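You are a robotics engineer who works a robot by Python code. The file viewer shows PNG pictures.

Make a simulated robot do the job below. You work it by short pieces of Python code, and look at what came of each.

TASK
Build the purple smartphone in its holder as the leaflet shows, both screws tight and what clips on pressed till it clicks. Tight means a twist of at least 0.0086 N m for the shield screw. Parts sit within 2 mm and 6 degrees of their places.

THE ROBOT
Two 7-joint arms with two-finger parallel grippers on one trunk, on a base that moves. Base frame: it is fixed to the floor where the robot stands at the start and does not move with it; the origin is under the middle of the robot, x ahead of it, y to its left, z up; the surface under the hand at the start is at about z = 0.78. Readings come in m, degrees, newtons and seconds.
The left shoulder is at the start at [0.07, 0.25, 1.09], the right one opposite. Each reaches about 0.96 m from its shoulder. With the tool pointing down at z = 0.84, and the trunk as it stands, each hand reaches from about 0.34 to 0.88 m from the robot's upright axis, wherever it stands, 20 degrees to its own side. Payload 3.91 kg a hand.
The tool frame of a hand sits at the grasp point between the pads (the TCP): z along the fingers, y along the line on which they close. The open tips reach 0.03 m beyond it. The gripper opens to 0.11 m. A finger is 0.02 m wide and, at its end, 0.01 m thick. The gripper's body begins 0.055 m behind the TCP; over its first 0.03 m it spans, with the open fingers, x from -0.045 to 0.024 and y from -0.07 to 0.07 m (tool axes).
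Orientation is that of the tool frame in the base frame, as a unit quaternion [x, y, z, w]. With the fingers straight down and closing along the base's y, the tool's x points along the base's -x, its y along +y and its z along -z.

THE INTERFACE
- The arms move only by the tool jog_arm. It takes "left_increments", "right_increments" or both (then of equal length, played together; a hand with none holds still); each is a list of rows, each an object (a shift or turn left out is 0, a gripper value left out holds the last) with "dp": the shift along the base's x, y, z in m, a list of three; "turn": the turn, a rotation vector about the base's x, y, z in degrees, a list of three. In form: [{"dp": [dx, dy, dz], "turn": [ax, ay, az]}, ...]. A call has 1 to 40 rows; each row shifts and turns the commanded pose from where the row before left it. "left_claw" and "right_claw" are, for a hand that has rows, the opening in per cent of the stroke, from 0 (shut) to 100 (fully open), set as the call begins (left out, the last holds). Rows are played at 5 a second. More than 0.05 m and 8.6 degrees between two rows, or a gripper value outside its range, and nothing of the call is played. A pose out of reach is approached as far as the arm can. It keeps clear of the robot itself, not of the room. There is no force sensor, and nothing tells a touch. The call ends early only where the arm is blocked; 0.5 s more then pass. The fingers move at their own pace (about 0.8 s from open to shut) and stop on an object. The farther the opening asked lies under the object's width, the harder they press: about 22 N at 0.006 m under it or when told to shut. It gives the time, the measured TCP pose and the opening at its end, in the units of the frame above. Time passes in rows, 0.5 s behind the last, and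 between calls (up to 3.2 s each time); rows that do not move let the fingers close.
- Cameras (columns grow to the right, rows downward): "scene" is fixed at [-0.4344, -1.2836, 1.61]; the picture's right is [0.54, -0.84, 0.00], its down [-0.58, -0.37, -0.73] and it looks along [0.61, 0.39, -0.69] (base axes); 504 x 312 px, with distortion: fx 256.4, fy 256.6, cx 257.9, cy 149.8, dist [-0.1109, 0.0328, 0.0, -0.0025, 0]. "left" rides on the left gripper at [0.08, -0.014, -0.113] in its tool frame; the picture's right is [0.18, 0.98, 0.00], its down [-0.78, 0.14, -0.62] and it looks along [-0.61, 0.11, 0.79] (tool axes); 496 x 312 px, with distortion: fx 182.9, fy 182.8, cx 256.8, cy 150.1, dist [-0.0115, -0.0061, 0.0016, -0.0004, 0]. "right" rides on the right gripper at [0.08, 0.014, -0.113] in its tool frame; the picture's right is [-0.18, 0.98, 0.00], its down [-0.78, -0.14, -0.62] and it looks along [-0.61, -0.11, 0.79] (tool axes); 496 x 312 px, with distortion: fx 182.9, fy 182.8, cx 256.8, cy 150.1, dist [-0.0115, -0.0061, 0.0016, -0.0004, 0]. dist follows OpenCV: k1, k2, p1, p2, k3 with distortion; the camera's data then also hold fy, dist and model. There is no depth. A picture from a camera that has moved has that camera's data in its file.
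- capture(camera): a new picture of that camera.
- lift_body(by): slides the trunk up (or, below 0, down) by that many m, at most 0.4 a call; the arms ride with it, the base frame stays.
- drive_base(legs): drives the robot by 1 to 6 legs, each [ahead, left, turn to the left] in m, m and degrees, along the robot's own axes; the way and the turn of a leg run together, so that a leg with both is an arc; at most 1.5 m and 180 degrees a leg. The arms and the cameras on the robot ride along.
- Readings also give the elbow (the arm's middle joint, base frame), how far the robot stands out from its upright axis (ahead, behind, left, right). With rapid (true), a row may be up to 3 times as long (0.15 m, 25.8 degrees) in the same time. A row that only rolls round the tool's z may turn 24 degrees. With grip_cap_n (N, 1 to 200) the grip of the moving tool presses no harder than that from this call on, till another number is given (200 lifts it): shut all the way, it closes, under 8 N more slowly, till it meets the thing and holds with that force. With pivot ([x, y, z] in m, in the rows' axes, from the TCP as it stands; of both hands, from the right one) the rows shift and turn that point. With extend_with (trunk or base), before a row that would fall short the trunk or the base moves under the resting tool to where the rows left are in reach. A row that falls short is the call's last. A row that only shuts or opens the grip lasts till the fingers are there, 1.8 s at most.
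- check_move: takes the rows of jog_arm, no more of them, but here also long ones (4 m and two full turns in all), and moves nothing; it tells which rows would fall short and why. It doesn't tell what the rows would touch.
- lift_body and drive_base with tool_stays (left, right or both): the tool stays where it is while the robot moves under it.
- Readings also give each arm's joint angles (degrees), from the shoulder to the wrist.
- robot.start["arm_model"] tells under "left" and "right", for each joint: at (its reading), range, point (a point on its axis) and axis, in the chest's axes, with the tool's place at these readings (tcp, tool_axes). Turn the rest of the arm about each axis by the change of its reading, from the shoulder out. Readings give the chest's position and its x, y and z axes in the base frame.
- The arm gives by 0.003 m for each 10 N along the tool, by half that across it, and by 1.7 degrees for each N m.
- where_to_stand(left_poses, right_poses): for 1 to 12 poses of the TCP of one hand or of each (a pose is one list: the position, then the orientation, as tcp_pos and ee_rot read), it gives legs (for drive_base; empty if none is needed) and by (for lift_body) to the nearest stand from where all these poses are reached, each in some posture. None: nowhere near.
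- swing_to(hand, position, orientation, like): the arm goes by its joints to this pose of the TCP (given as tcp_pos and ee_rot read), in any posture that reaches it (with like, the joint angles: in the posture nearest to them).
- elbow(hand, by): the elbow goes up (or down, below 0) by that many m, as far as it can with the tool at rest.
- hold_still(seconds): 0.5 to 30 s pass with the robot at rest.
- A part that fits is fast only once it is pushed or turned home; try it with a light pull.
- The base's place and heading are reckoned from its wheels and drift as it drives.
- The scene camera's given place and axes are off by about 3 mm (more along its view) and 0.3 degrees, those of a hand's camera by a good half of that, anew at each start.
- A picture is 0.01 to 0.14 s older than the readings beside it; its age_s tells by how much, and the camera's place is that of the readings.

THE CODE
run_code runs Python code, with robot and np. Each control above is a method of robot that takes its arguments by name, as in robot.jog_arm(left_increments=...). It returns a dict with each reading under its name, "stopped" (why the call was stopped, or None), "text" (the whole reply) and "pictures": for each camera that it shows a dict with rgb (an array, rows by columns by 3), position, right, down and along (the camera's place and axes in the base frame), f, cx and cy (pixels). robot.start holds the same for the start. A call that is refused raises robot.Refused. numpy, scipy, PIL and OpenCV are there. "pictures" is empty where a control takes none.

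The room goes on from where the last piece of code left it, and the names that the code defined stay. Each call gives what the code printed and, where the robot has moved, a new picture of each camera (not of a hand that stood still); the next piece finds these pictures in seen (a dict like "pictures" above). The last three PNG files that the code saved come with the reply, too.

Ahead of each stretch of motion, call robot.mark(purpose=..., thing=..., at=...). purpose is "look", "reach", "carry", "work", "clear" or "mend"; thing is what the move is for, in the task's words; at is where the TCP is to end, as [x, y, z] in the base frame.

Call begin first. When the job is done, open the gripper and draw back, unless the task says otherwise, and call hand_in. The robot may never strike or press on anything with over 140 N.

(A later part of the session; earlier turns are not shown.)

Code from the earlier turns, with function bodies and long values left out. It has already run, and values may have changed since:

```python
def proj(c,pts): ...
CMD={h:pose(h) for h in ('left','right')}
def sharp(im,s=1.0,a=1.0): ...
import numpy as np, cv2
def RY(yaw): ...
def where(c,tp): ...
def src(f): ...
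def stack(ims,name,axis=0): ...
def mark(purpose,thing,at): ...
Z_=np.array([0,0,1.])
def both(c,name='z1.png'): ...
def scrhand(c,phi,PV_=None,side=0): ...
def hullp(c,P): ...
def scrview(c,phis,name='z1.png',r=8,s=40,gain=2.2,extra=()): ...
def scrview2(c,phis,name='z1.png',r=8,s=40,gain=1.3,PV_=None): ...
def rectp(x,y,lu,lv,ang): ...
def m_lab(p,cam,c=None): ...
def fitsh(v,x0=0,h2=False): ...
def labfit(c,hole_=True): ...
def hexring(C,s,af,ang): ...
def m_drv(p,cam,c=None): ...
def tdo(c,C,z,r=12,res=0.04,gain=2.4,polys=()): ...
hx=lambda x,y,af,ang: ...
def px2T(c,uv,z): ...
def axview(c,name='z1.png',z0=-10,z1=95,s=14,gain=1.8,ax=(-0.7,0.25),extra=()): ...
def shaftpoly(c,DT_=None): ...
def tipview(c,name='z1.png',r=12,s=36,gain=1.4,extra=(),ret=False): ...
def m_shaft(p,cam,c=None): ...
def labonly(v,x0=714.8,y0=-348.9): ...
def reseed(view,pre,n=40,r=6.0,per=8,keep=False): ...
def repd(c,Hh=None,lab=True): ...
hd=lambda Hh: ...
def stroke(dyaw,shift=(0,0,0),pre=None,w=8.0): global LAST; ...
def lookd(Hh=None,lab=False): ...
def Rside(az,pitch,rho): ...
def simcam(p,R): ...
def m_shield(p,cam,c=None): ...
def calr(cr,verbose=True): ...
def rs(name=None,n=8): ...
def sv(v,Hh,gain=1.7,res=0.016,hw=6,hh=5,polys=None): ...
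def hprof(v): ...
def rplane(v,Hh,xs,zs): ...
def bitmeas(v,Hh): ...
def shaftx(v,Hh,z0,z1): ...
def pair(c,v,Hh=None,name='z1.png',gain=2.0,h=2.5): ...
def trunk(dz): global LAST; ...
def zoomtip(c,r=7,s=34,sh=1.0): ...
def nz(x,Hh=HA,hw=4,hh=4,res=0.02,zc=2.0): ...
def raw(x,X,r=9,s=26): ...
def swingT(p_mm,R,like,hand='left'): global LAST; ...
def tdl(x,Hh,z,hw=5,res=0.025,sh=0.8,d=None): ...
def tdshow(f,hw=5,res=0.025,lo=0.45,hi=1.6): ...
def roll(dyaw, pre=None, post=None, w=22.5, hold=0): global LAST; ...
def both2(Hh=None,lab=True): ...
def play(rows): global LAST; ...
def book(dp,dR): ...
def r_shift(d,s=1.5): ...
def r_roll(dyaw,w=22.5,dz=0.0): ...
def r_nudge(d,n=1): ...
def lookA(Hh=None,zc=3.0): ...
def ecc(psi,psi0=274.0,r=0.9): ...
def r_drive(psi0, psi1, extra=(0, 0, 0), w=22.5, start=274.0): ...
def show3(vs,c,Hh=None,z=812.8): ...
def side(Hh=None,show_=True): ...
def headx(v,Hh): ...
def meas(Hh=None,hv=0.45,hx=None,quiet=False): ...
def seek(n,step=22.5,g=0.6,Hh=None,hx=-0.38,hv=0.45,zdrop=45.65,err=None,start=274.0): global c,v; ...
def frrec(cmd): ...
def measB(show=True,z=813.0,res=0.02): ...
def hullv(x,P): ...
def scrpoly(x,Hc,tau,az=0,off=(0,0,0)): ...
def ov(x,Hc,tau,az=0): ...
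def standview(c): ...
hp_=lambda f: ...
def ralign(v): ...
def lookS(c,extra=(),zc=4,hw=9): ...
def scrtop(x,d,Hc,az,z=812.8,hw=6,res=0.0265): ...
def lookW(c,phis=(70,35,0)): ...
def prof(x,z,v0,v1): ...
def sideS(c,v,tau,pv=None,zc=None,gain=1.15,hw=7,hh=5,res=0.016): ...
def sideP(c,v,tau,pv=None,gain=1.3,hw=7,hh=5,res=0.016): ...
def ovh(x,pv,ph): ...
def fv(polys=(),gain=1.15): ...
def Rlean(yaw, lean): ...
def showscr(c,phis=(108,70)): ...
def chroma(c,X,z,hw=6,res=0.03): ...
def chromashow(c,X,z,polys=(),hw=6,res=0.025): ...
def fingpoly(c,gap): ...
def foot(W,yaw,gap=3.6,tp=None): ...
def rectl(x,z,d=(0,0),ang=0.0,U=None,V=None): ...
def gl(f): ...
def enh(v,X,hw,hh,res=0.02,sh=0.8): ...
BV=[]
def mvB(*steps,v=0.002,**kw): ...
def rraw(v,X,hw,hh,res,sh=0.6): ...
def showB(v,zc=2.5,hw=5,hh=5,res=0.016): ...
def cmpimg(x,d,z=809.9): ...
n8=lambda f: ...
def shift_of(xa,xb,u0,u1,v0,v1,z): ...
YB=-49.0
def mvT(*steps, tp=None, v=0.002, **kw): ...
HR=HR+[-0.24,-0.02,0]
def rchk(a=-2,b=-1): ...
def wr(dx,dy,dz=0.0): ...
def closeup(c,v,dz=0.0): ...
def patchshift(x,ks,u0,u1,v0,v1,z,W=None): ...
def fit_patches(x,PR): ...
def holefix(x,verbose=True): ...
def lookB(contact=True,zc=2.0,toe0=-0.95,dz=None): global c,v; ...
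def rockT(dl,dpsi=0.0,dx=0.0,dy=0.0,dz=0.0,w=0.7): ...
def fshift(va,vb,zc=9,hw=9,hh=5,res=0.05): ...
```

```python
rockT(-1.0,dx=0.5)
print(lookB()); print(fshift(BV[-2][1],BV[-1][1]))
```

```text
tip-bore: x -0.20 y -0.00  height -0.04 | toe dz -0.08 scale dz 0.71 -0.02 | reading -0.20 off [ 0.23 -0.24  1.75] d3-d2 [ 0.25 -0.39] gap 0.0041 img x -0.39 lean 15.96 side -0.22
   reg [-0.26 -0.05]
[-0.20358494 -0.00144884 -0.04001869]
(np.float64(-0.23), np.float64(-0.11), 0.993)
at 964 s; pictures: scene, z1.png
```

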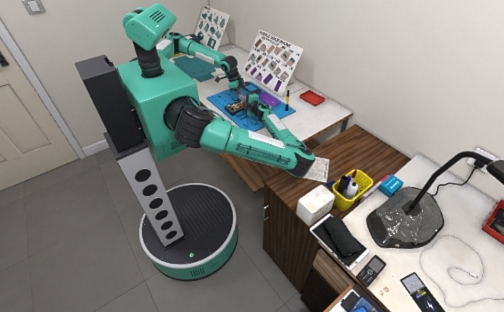

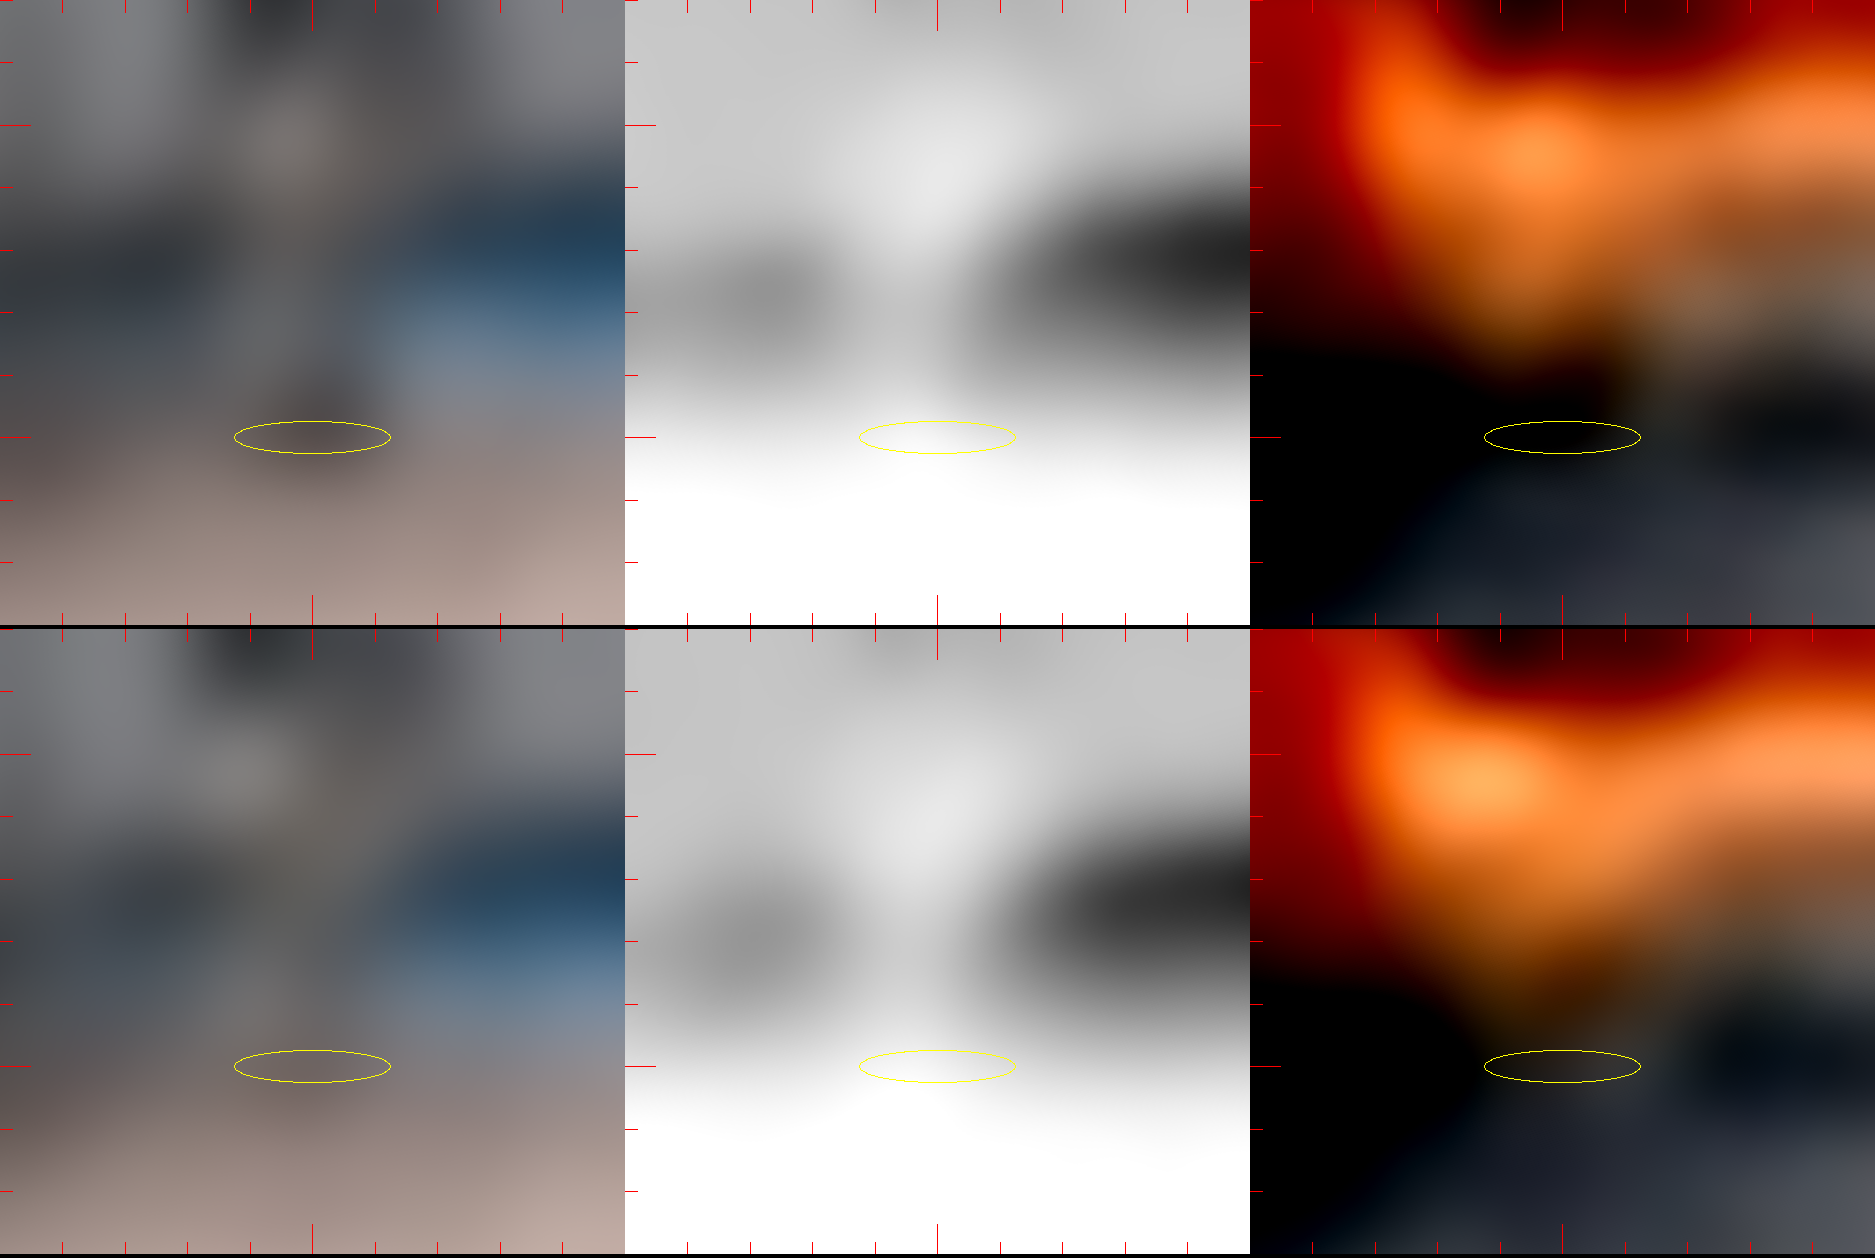

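```python
rockT(-1.1,dx=0.6)
print(lookB()); print(fshift(BV[-2][1],BV[-1][1]))
```

```text
tip-bore: x 0.20 y -0.14  height -0.34 | toe dz 0.15 scale dz 0.25 -0.14 | reading -0.59 off [ 0.48 -0.1   1.77] d3-d2 [ 0.03 -0.14] gap 0.0041 img x -0.73 lean 14.79 side -0.67
   reg [-0.4   0.04]
[ 0.19849701 -0.14159591 -0.33828934]
(np.float64(-0.11), np.float64(-0.26), 0.986)
at 965 s; pictures: scene, z1.png
```

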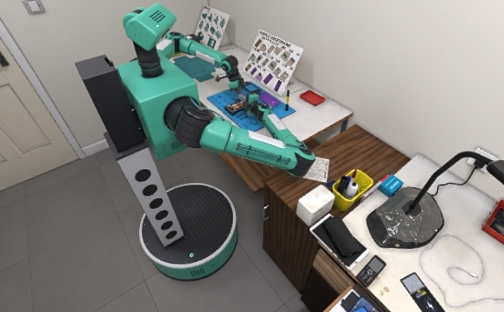

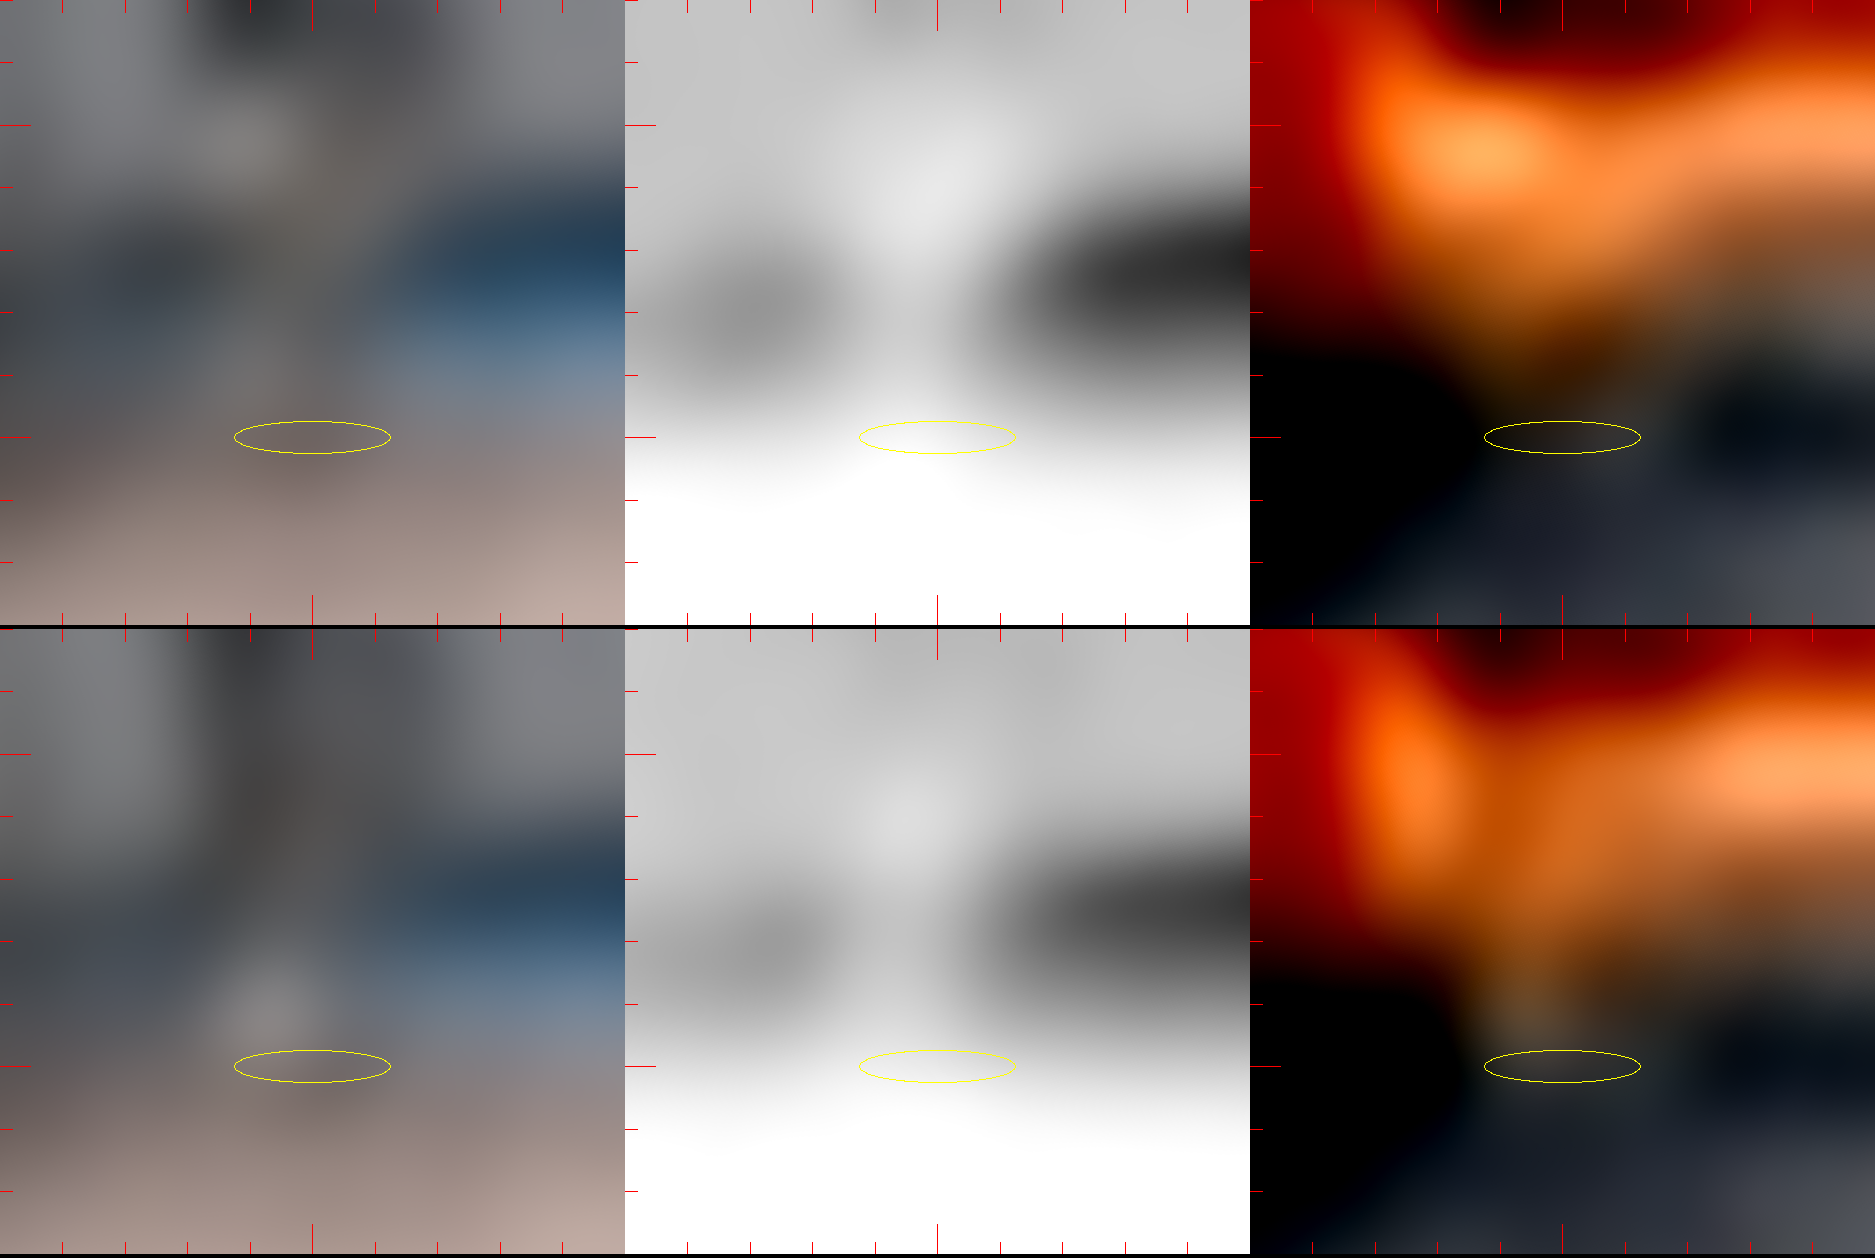

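```python
rockT(-1.2,dx=0.1,dpsi=0.3)
print(lookB()); print(fshift(BV[-2][1],BV[-1][1]))
```

```text
tip-bore: x 1.69 y 0.14  height -0.78 | toe dz -0.04 scale dz 0.39 -0.19 | reading -1.64 off [-0.59  1.31  1.74] d3-d2 [ 0.06 -0.24] gap 0.004 img x -1.33 lean 13.26 side -0.21
   reg [-0.37 -0.34]
[ 1.68703749  0.1357357  -0.77597292]
(np.float64(-0.65), np.float64(0.16), 0.981)
at 965 s; pictures: scene, z1.png
```

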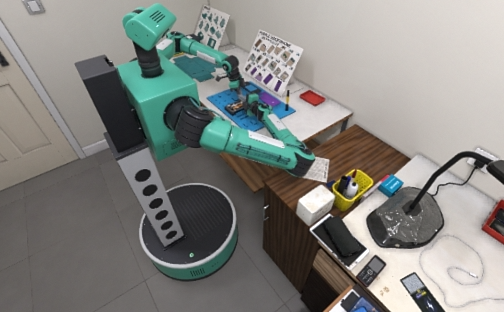

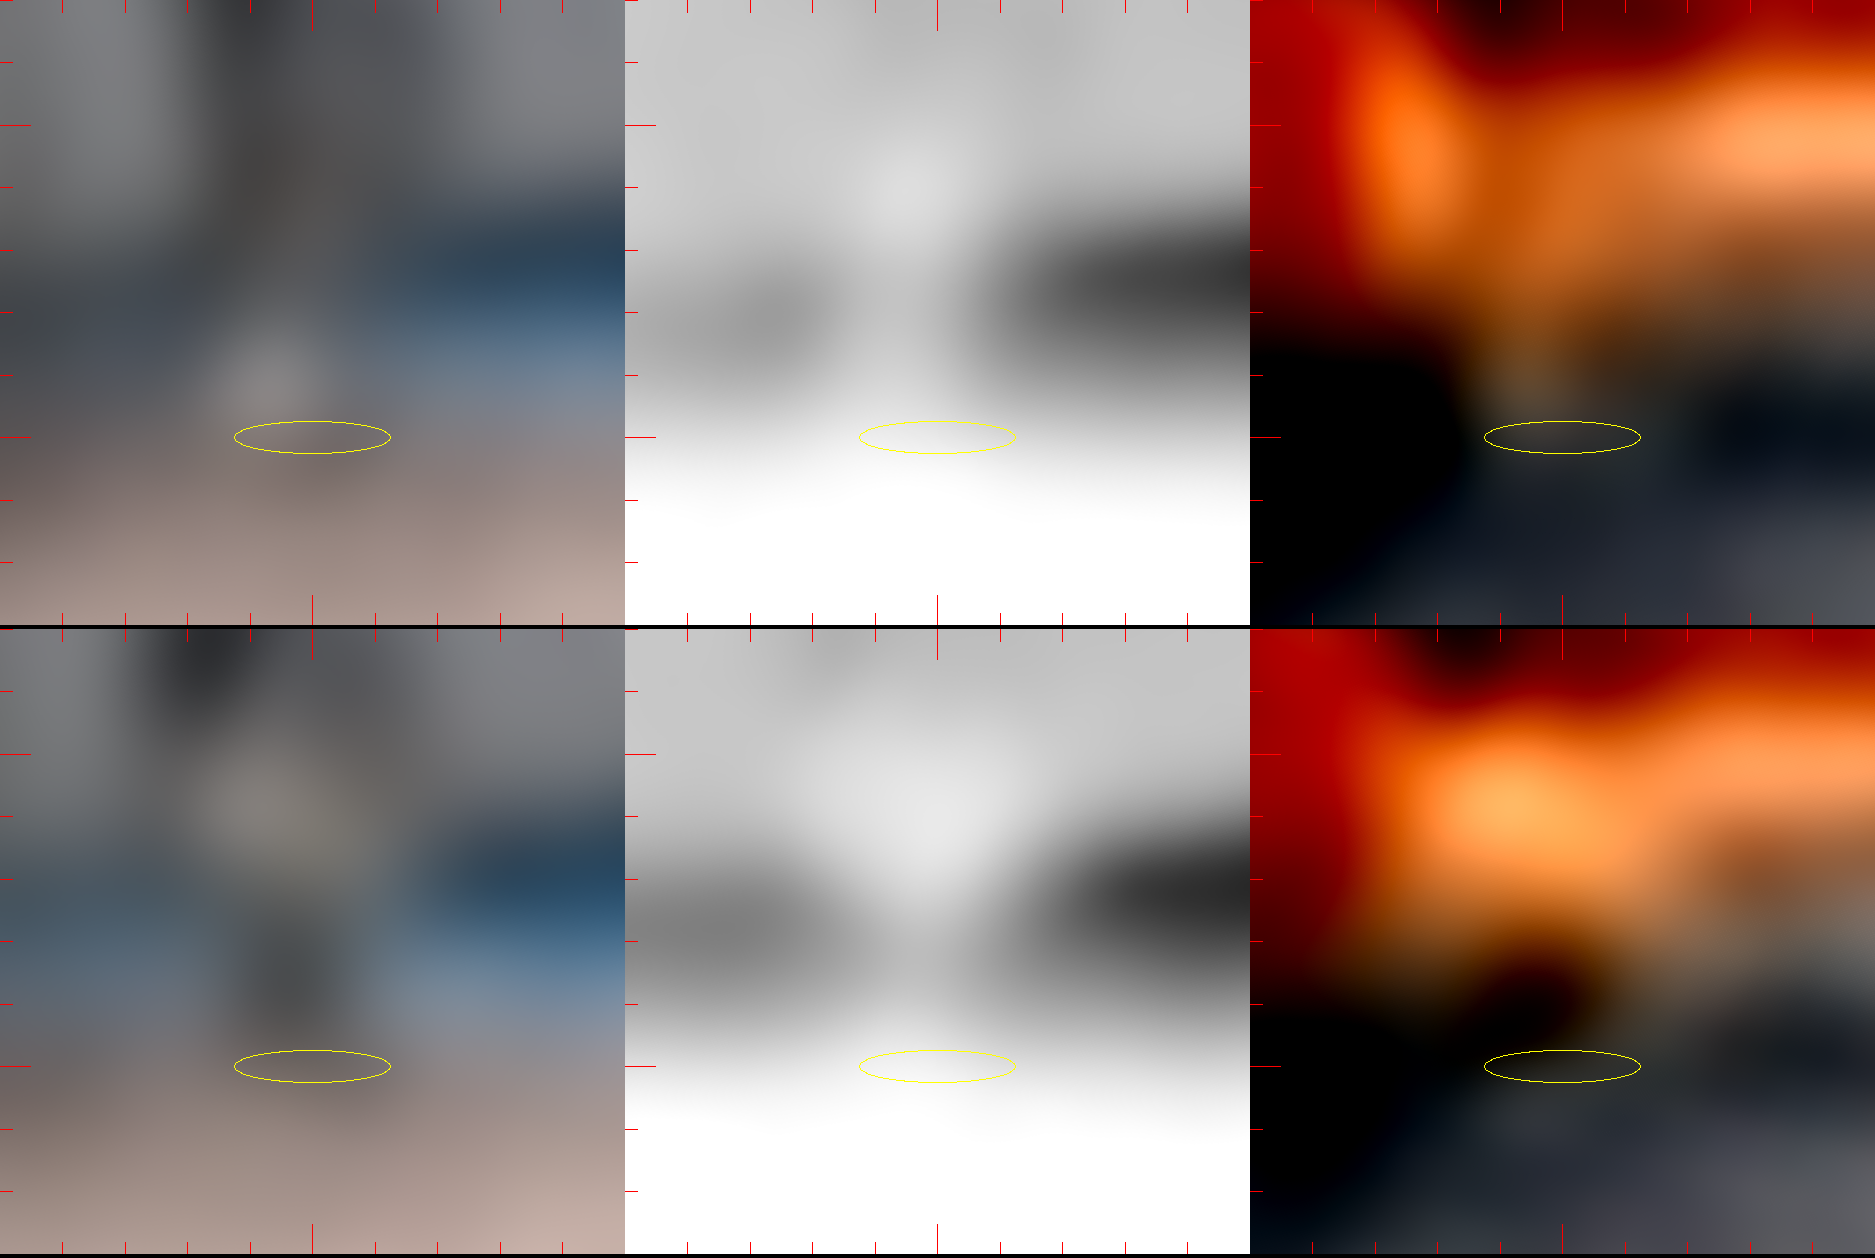

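```python
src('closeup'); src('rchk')
def sidebig(v,zc=5,hw=14,hh=9,res=0.03):
    X=HR+[0,0,zc]; return np.clip(rraw(v,X,hw,hh,res)*1.7,0,255).astype(np.uint8)
stack([np.hstack([sidebig(BV[-4][1]),sidebig(BV[-3][1])]),np.hstack([sidebig(BV[-2][1]),sidebig(BV[-1][1])])],'z1.png',axis=0)
def lcrop(c,P=(-7.5,0.2,31),hw=9,k=24):
    uv=proj(c,(where(c,P)*1e-3)[None])[0]; f_=sharp(c['f32'],1,0.6).astype(np.float32)
    a=np.arange(-hw*2,hw*2,1/k); A,B=np.meshgrid(a,a); im=cv2.remap(f_,(uv[0]+A).astype(np.float32),(uv[1]+B).astype(np.float32),cv2.INTER_LANCZOS4)
    return np.clip(im*1.5,0,255).astype(np.uint8)
stack([np.hstack([lcrop(BV[-2][0]),lcrop(BV[-1][0])])],'z2.png',axis=0)
for b in BV[-5:]: print((b[0]['p']*1e3).round(2),b[0]['off'].round(2))
```

```text
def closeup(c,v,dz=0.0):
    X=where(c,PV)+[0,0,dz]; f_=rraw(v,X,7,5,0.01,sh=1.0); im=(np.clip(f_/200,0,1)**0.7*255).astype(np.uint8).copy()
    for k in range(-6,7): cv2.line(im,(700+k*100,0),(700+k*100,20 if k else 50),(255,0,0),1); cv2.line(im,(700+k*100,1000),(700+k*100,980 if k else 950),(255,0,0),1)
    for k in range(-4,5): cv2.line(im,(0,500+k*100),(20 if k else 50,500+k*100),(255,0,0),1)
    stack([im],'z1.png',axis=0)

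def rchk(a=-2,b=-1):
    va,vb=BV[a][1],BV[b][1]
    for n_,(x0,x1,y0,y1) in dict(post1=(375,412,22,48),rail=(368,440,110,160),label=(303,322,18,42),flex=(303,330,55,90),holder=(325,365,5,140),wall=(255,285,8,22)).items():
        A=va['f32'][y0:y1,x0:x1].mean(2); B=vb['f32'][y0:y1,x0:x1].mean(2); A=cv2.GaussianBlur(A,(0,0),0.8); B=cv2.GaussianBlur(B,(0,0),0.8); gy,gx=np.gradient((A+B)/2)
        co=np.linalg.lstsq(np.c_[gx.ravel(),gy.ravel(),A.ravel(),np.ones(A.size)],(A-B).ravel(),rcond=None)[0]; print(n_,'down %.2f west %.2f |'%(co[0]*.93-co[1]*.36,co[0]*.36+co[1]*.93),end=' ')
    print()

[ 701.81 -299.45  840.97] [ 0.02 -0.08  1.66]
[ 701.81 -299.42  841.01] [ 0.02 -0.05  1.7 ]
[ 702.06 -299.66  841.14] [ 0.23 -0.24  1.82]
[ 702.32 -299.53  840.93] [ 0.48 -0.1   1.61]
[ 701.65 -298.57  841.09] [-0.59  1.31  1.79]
at 965 s; pictures: z1.png, z2.png
```

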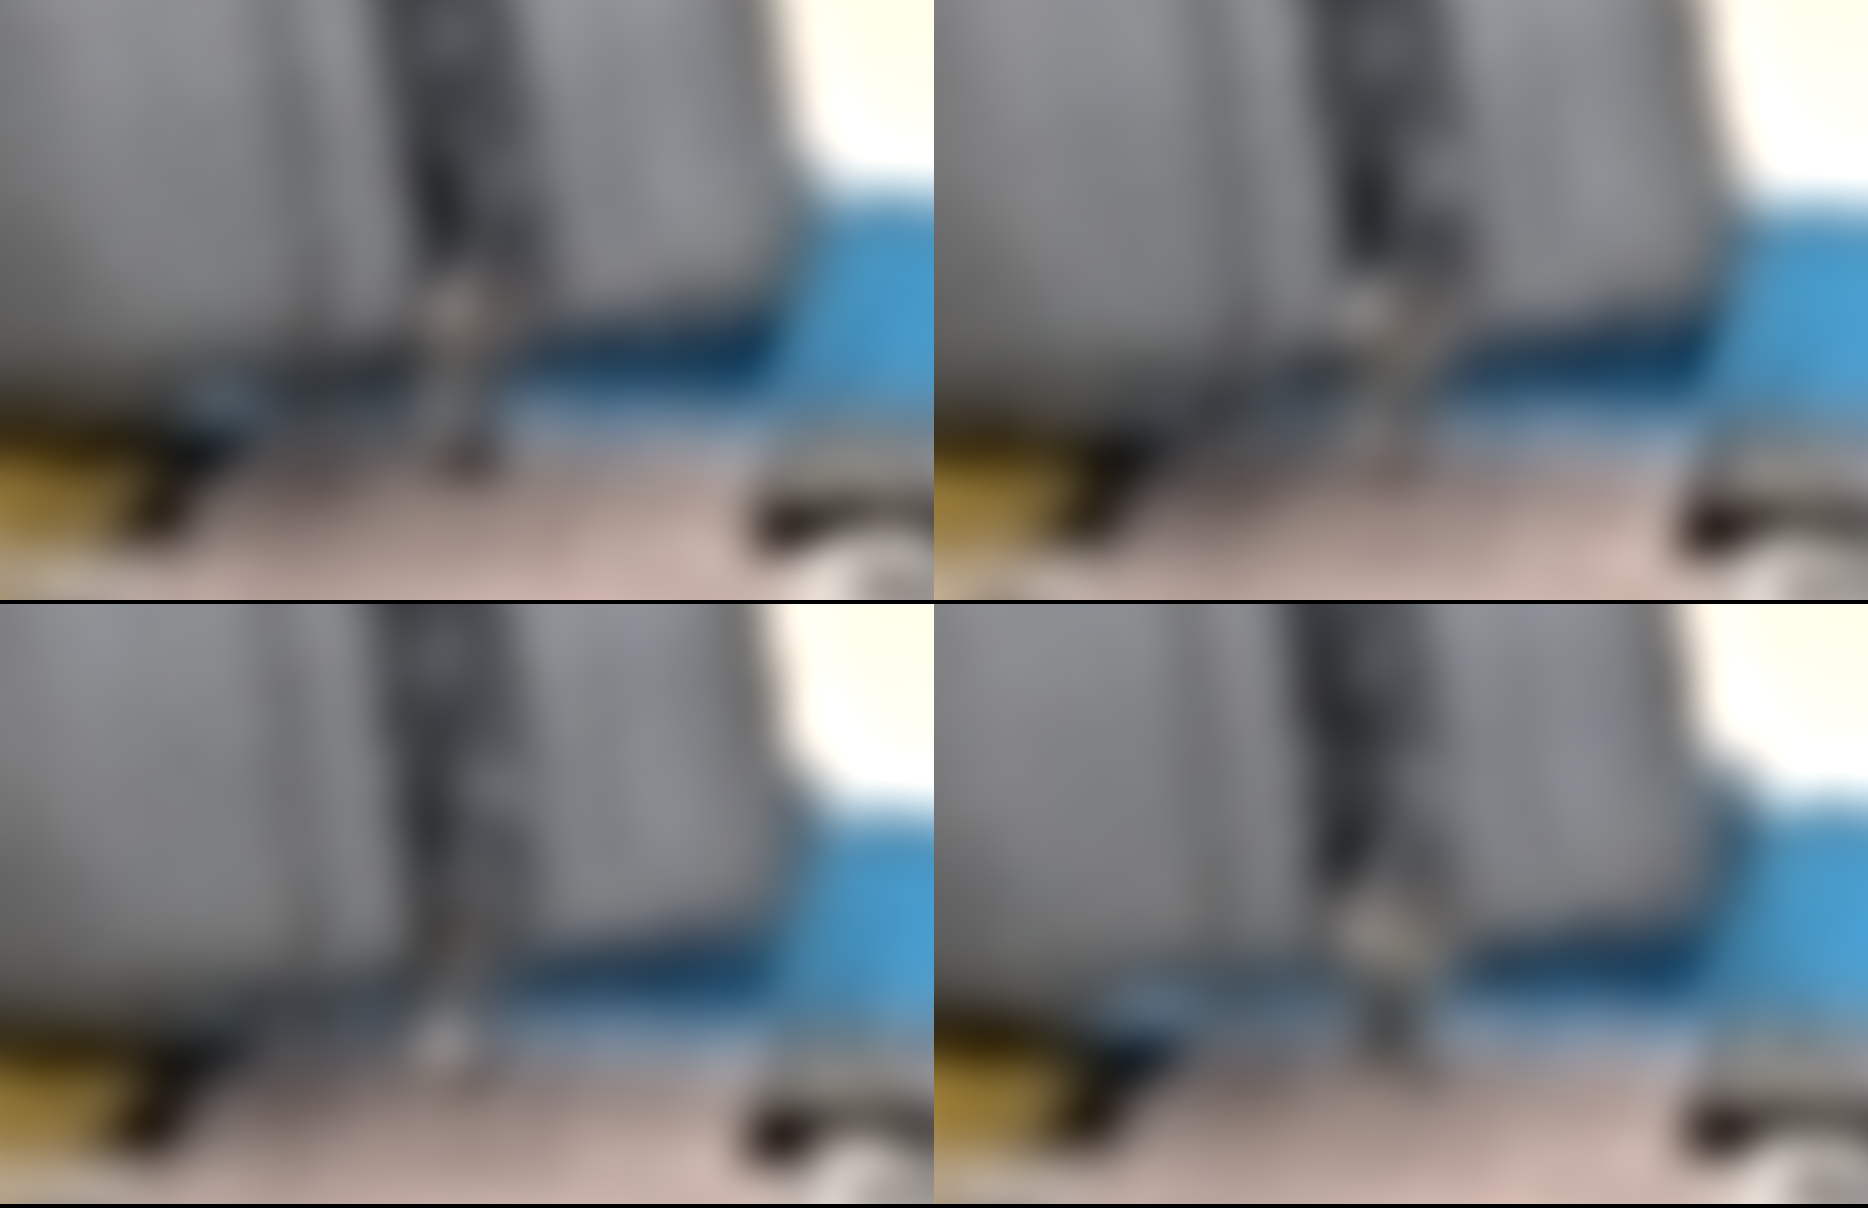

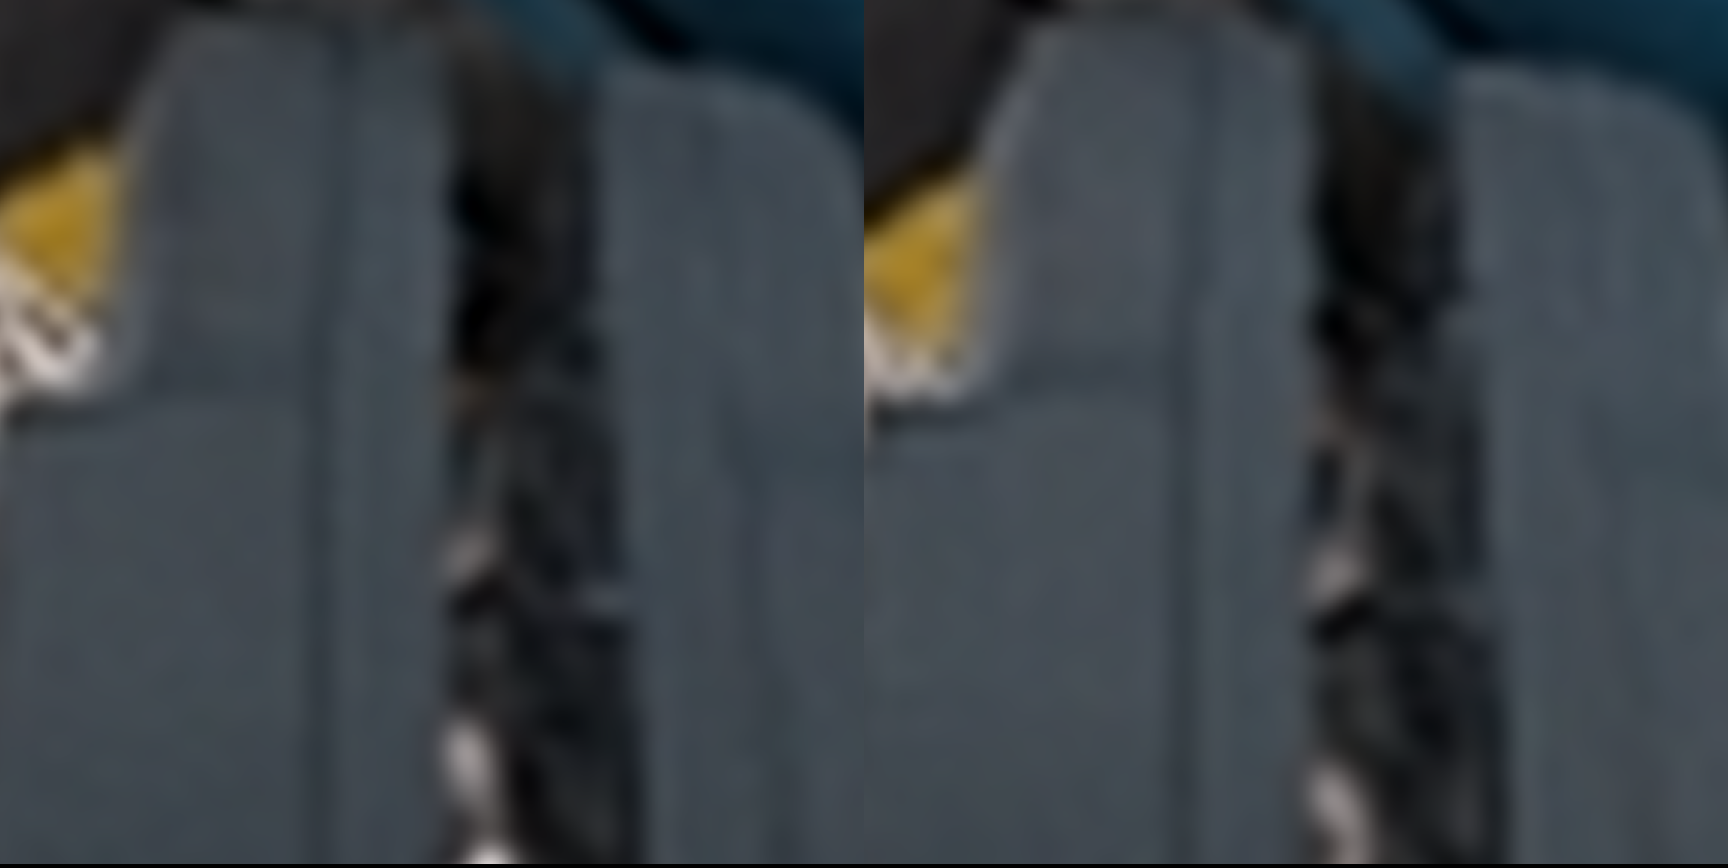

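```python
def outl(im,v,X,hw,hh,res,head,axis,col=(255,255,0)):
    # outline of the screw (head centre, axis toward the tip) in the rraw picture
    X=np.array(X,float); o=v['position']*1e3; d=X-o; d[2]=0; d/=np.linalg.norm(d); ex=np.array([d[1],-d[0],0])
    ax=np.array(axis,float); ax/=np.linalg.norm(ax); e1=np.cross(ax,[1,0,0.]); e1/=np.linalg.norm(e1); e2=np.cross(ax,e1); th=np.linspace(0,2*np.pi,40)
    def P(Q):
        s=((X-o)@d)/((Q-o)@d); Y=o+(Q-o)*s[:,None]-X; return np.c_[(Y@ex+hw)/res,(hh-Y[:,2])/res].astype(np.int32)
    for r_,z0,z1 in ((2.15,-0.65,0.65),(0.82,0.65,4.25)):
        Q=np.vstack([head+ax*z+r_*(np.cos(th)[:,None]*e1+np.sin(th)[:,None]*e2) for z in (z0,z1)]); cv2.polylines(im,[cv2.convexHull(P(Q))],True,col,1)
    return im
xh=RY(YB)@[1,0,0]; yh=RY(YB)@[0,1,0]; print(xh,yh)
BORE=HR+[-0.55,0,0]
ims=[]
for b,hx,tx in ((BV[-3],0.3,-0.2),(BV[-2],0.6,0.2),(BV[-1],1.9,0.2)):
    X=HR+[0,0,2.5]; f_=rraw(b[1],X,5,5,0.016,sh=1.2); a=(np.clip((f_-25)/95,0,1)*255).astype(np.uint8).copy()
    g_=np.clip((f_[...,2]-f_[...,0]+10)/45,0,1); g_=np.repeat((255-g_*255)[...,None],3,2).astype(np.uint8).copy()
    tip=BORE+xh*tx+Z_*b[3][2]; head=BORE+xh*hx+Z_*(b[3][2]+4.22)
    ims.append(np.vstack([outl(a,b[1],X,5,5,0.016,head,tip-head),outl(g_,b[1],X,5,5,0.016,head,tip-head,(255,0,0))]))
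stack([np.hstack(ims)],'z1.png',axis=0)
```

```text
[-0.65605903  0.75470958  0.        ] [0.75470958 0.65605903 0.        ]
at 965 s; pictures: z1.png
```

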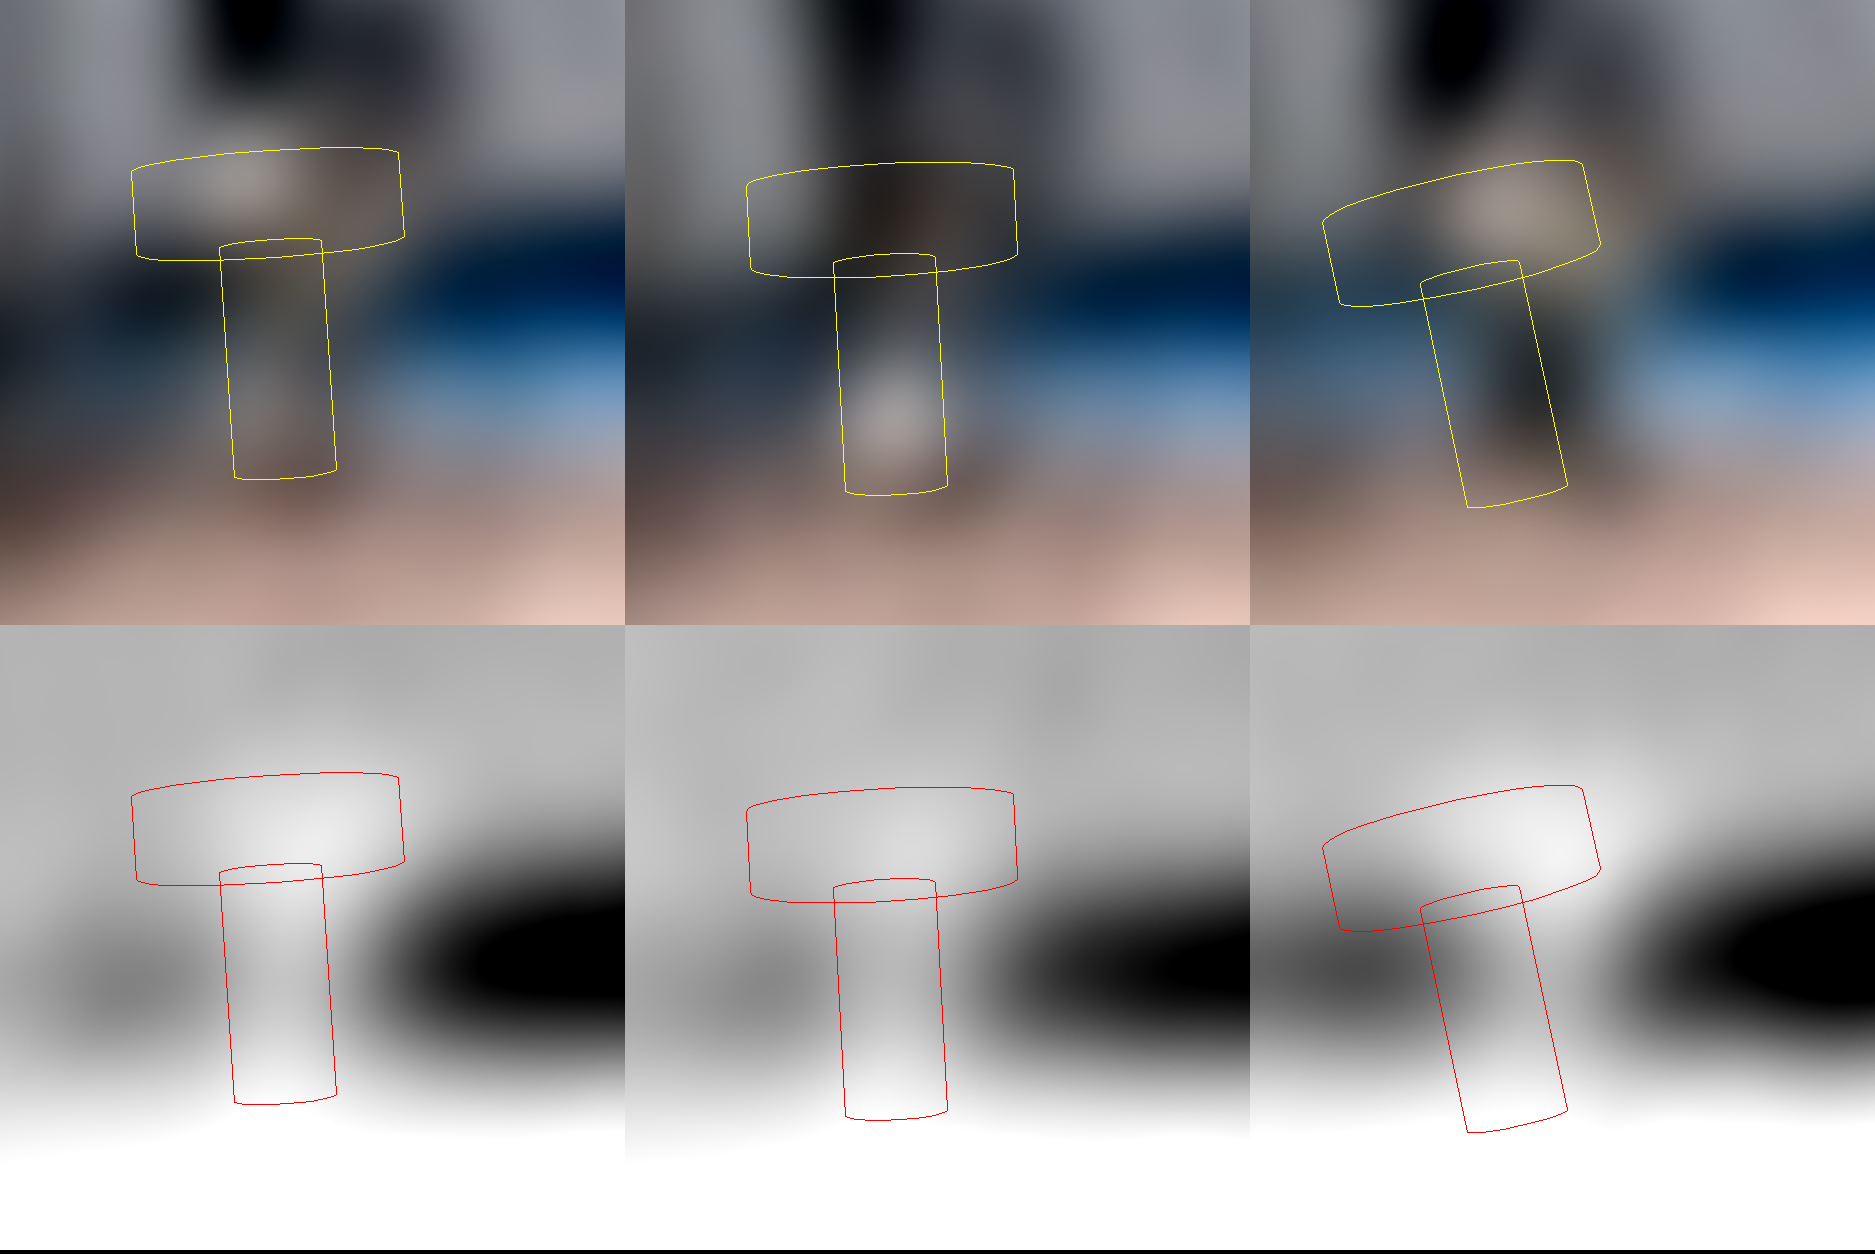

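```python
def look2():
    r_=lookB(); print(fshift(BV[-2][1],BV[-1][1]))
    ims=[]
    for b in BV[-3:]:
        X=HR+[0,0,2.5]; f_=rraw(b[1],X,5,5,0.016,sh=1.2); a=(np.clip((f_-25)/95,0,1)*255).astype(np.uint8).copy()
        for k in range(-4,5):
            x_=int((k+5)/0.016); cv2.line(a,(x_,625),(x_,625-(12 if k else 30)),(255,0,0),1)
        for k in range(-2,8):
            y_=int((7.5-k)/0.016); cv2.line(a,(0,y_),(12 if k%5 else 30,y_),(255,0,0),1)
        l_=lcrop(b[0],hw=6.5,k=24); l_=cv2.resize(np.clip(l_.astype(float)*1.6,0,255).astype(np.uint8),(625,625))
        for k in range(0,625,48): cv2.line(l_,(150,k),(170,k),(255,0,0),1)
        ims.append(np.vstack([a,l_]))
    stack([np.hstack(ims)],'z1.png',axis=0); return r_
rockT(0,dx=-0.7)
look2()
```

```text
tip-bore: x 1.29 y 0.26  height -0.83 | toe dz -0.29 scale dz 0.65 -0.47 | reading -0.36 off [-0.65  1.18  1.73] d3-d2 [ 0.06 -0.46] gap 0.004 img x -1.01 lean 13.09 side -0.02
   reg [-0.25 -0.33]
(np.float64(0.36), np.float64(-0.22), 0.986)
at 966 s; pictures: scene, z1.png
```

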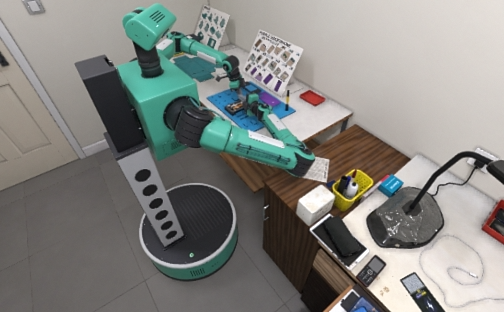

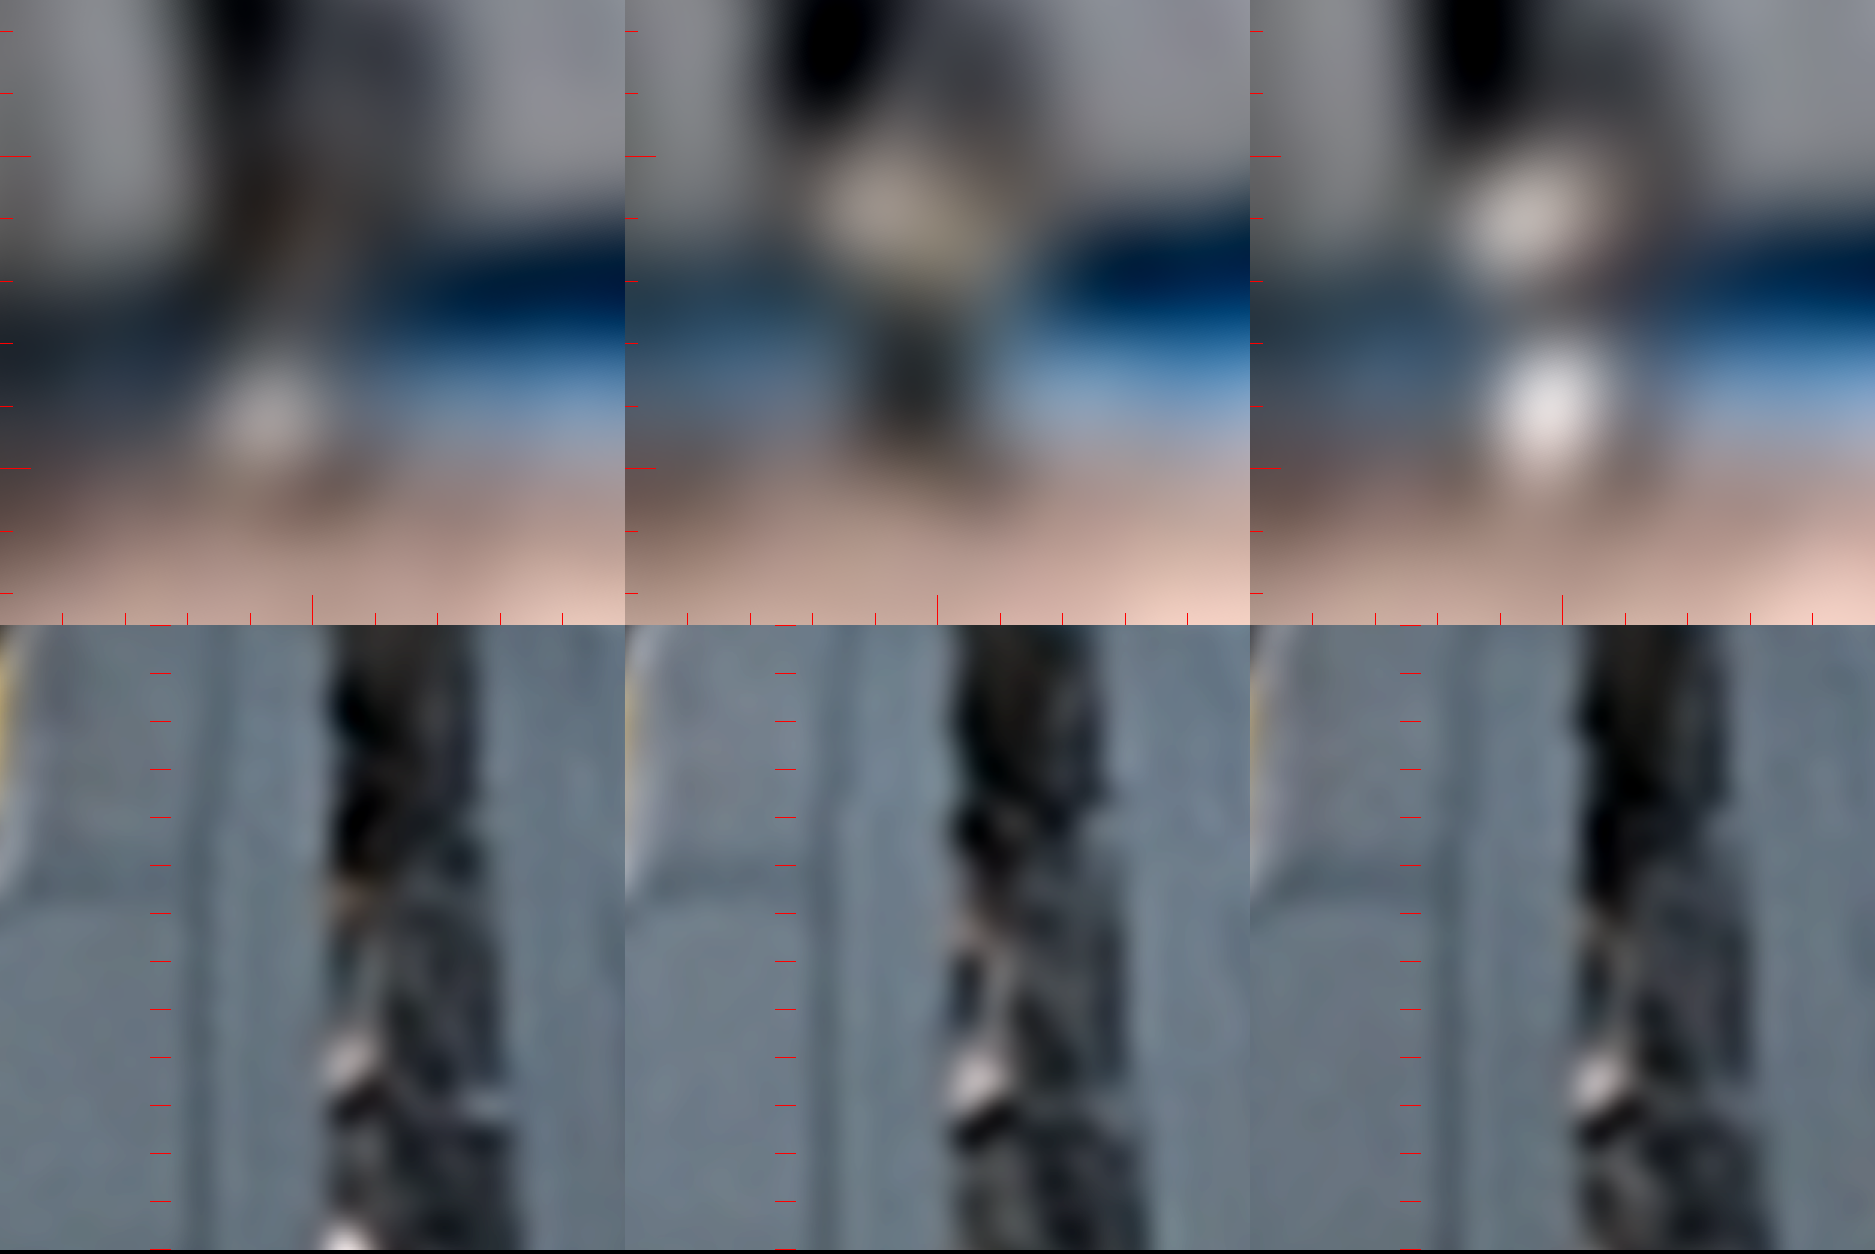

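```python
rockT(-1.0,dx=-0.3)
look2()
```

```text
tip-bore: x 1.30 y 0.25  height -0.98 | toe dz 0.10 scale dz 1.02 -0.25 | reading -0.59 off [-0.84  1.55  1.76] d3-d2 [ 0.02 -0.49] gap 0.004 img x -1.02 lean 12.50 side -0.35
   reg [-0.25 -0.1 ]
(np.float64(-0.01), np.float64(-0.12), 0.996)
at 966 s; pictures: scene, z1.png
```

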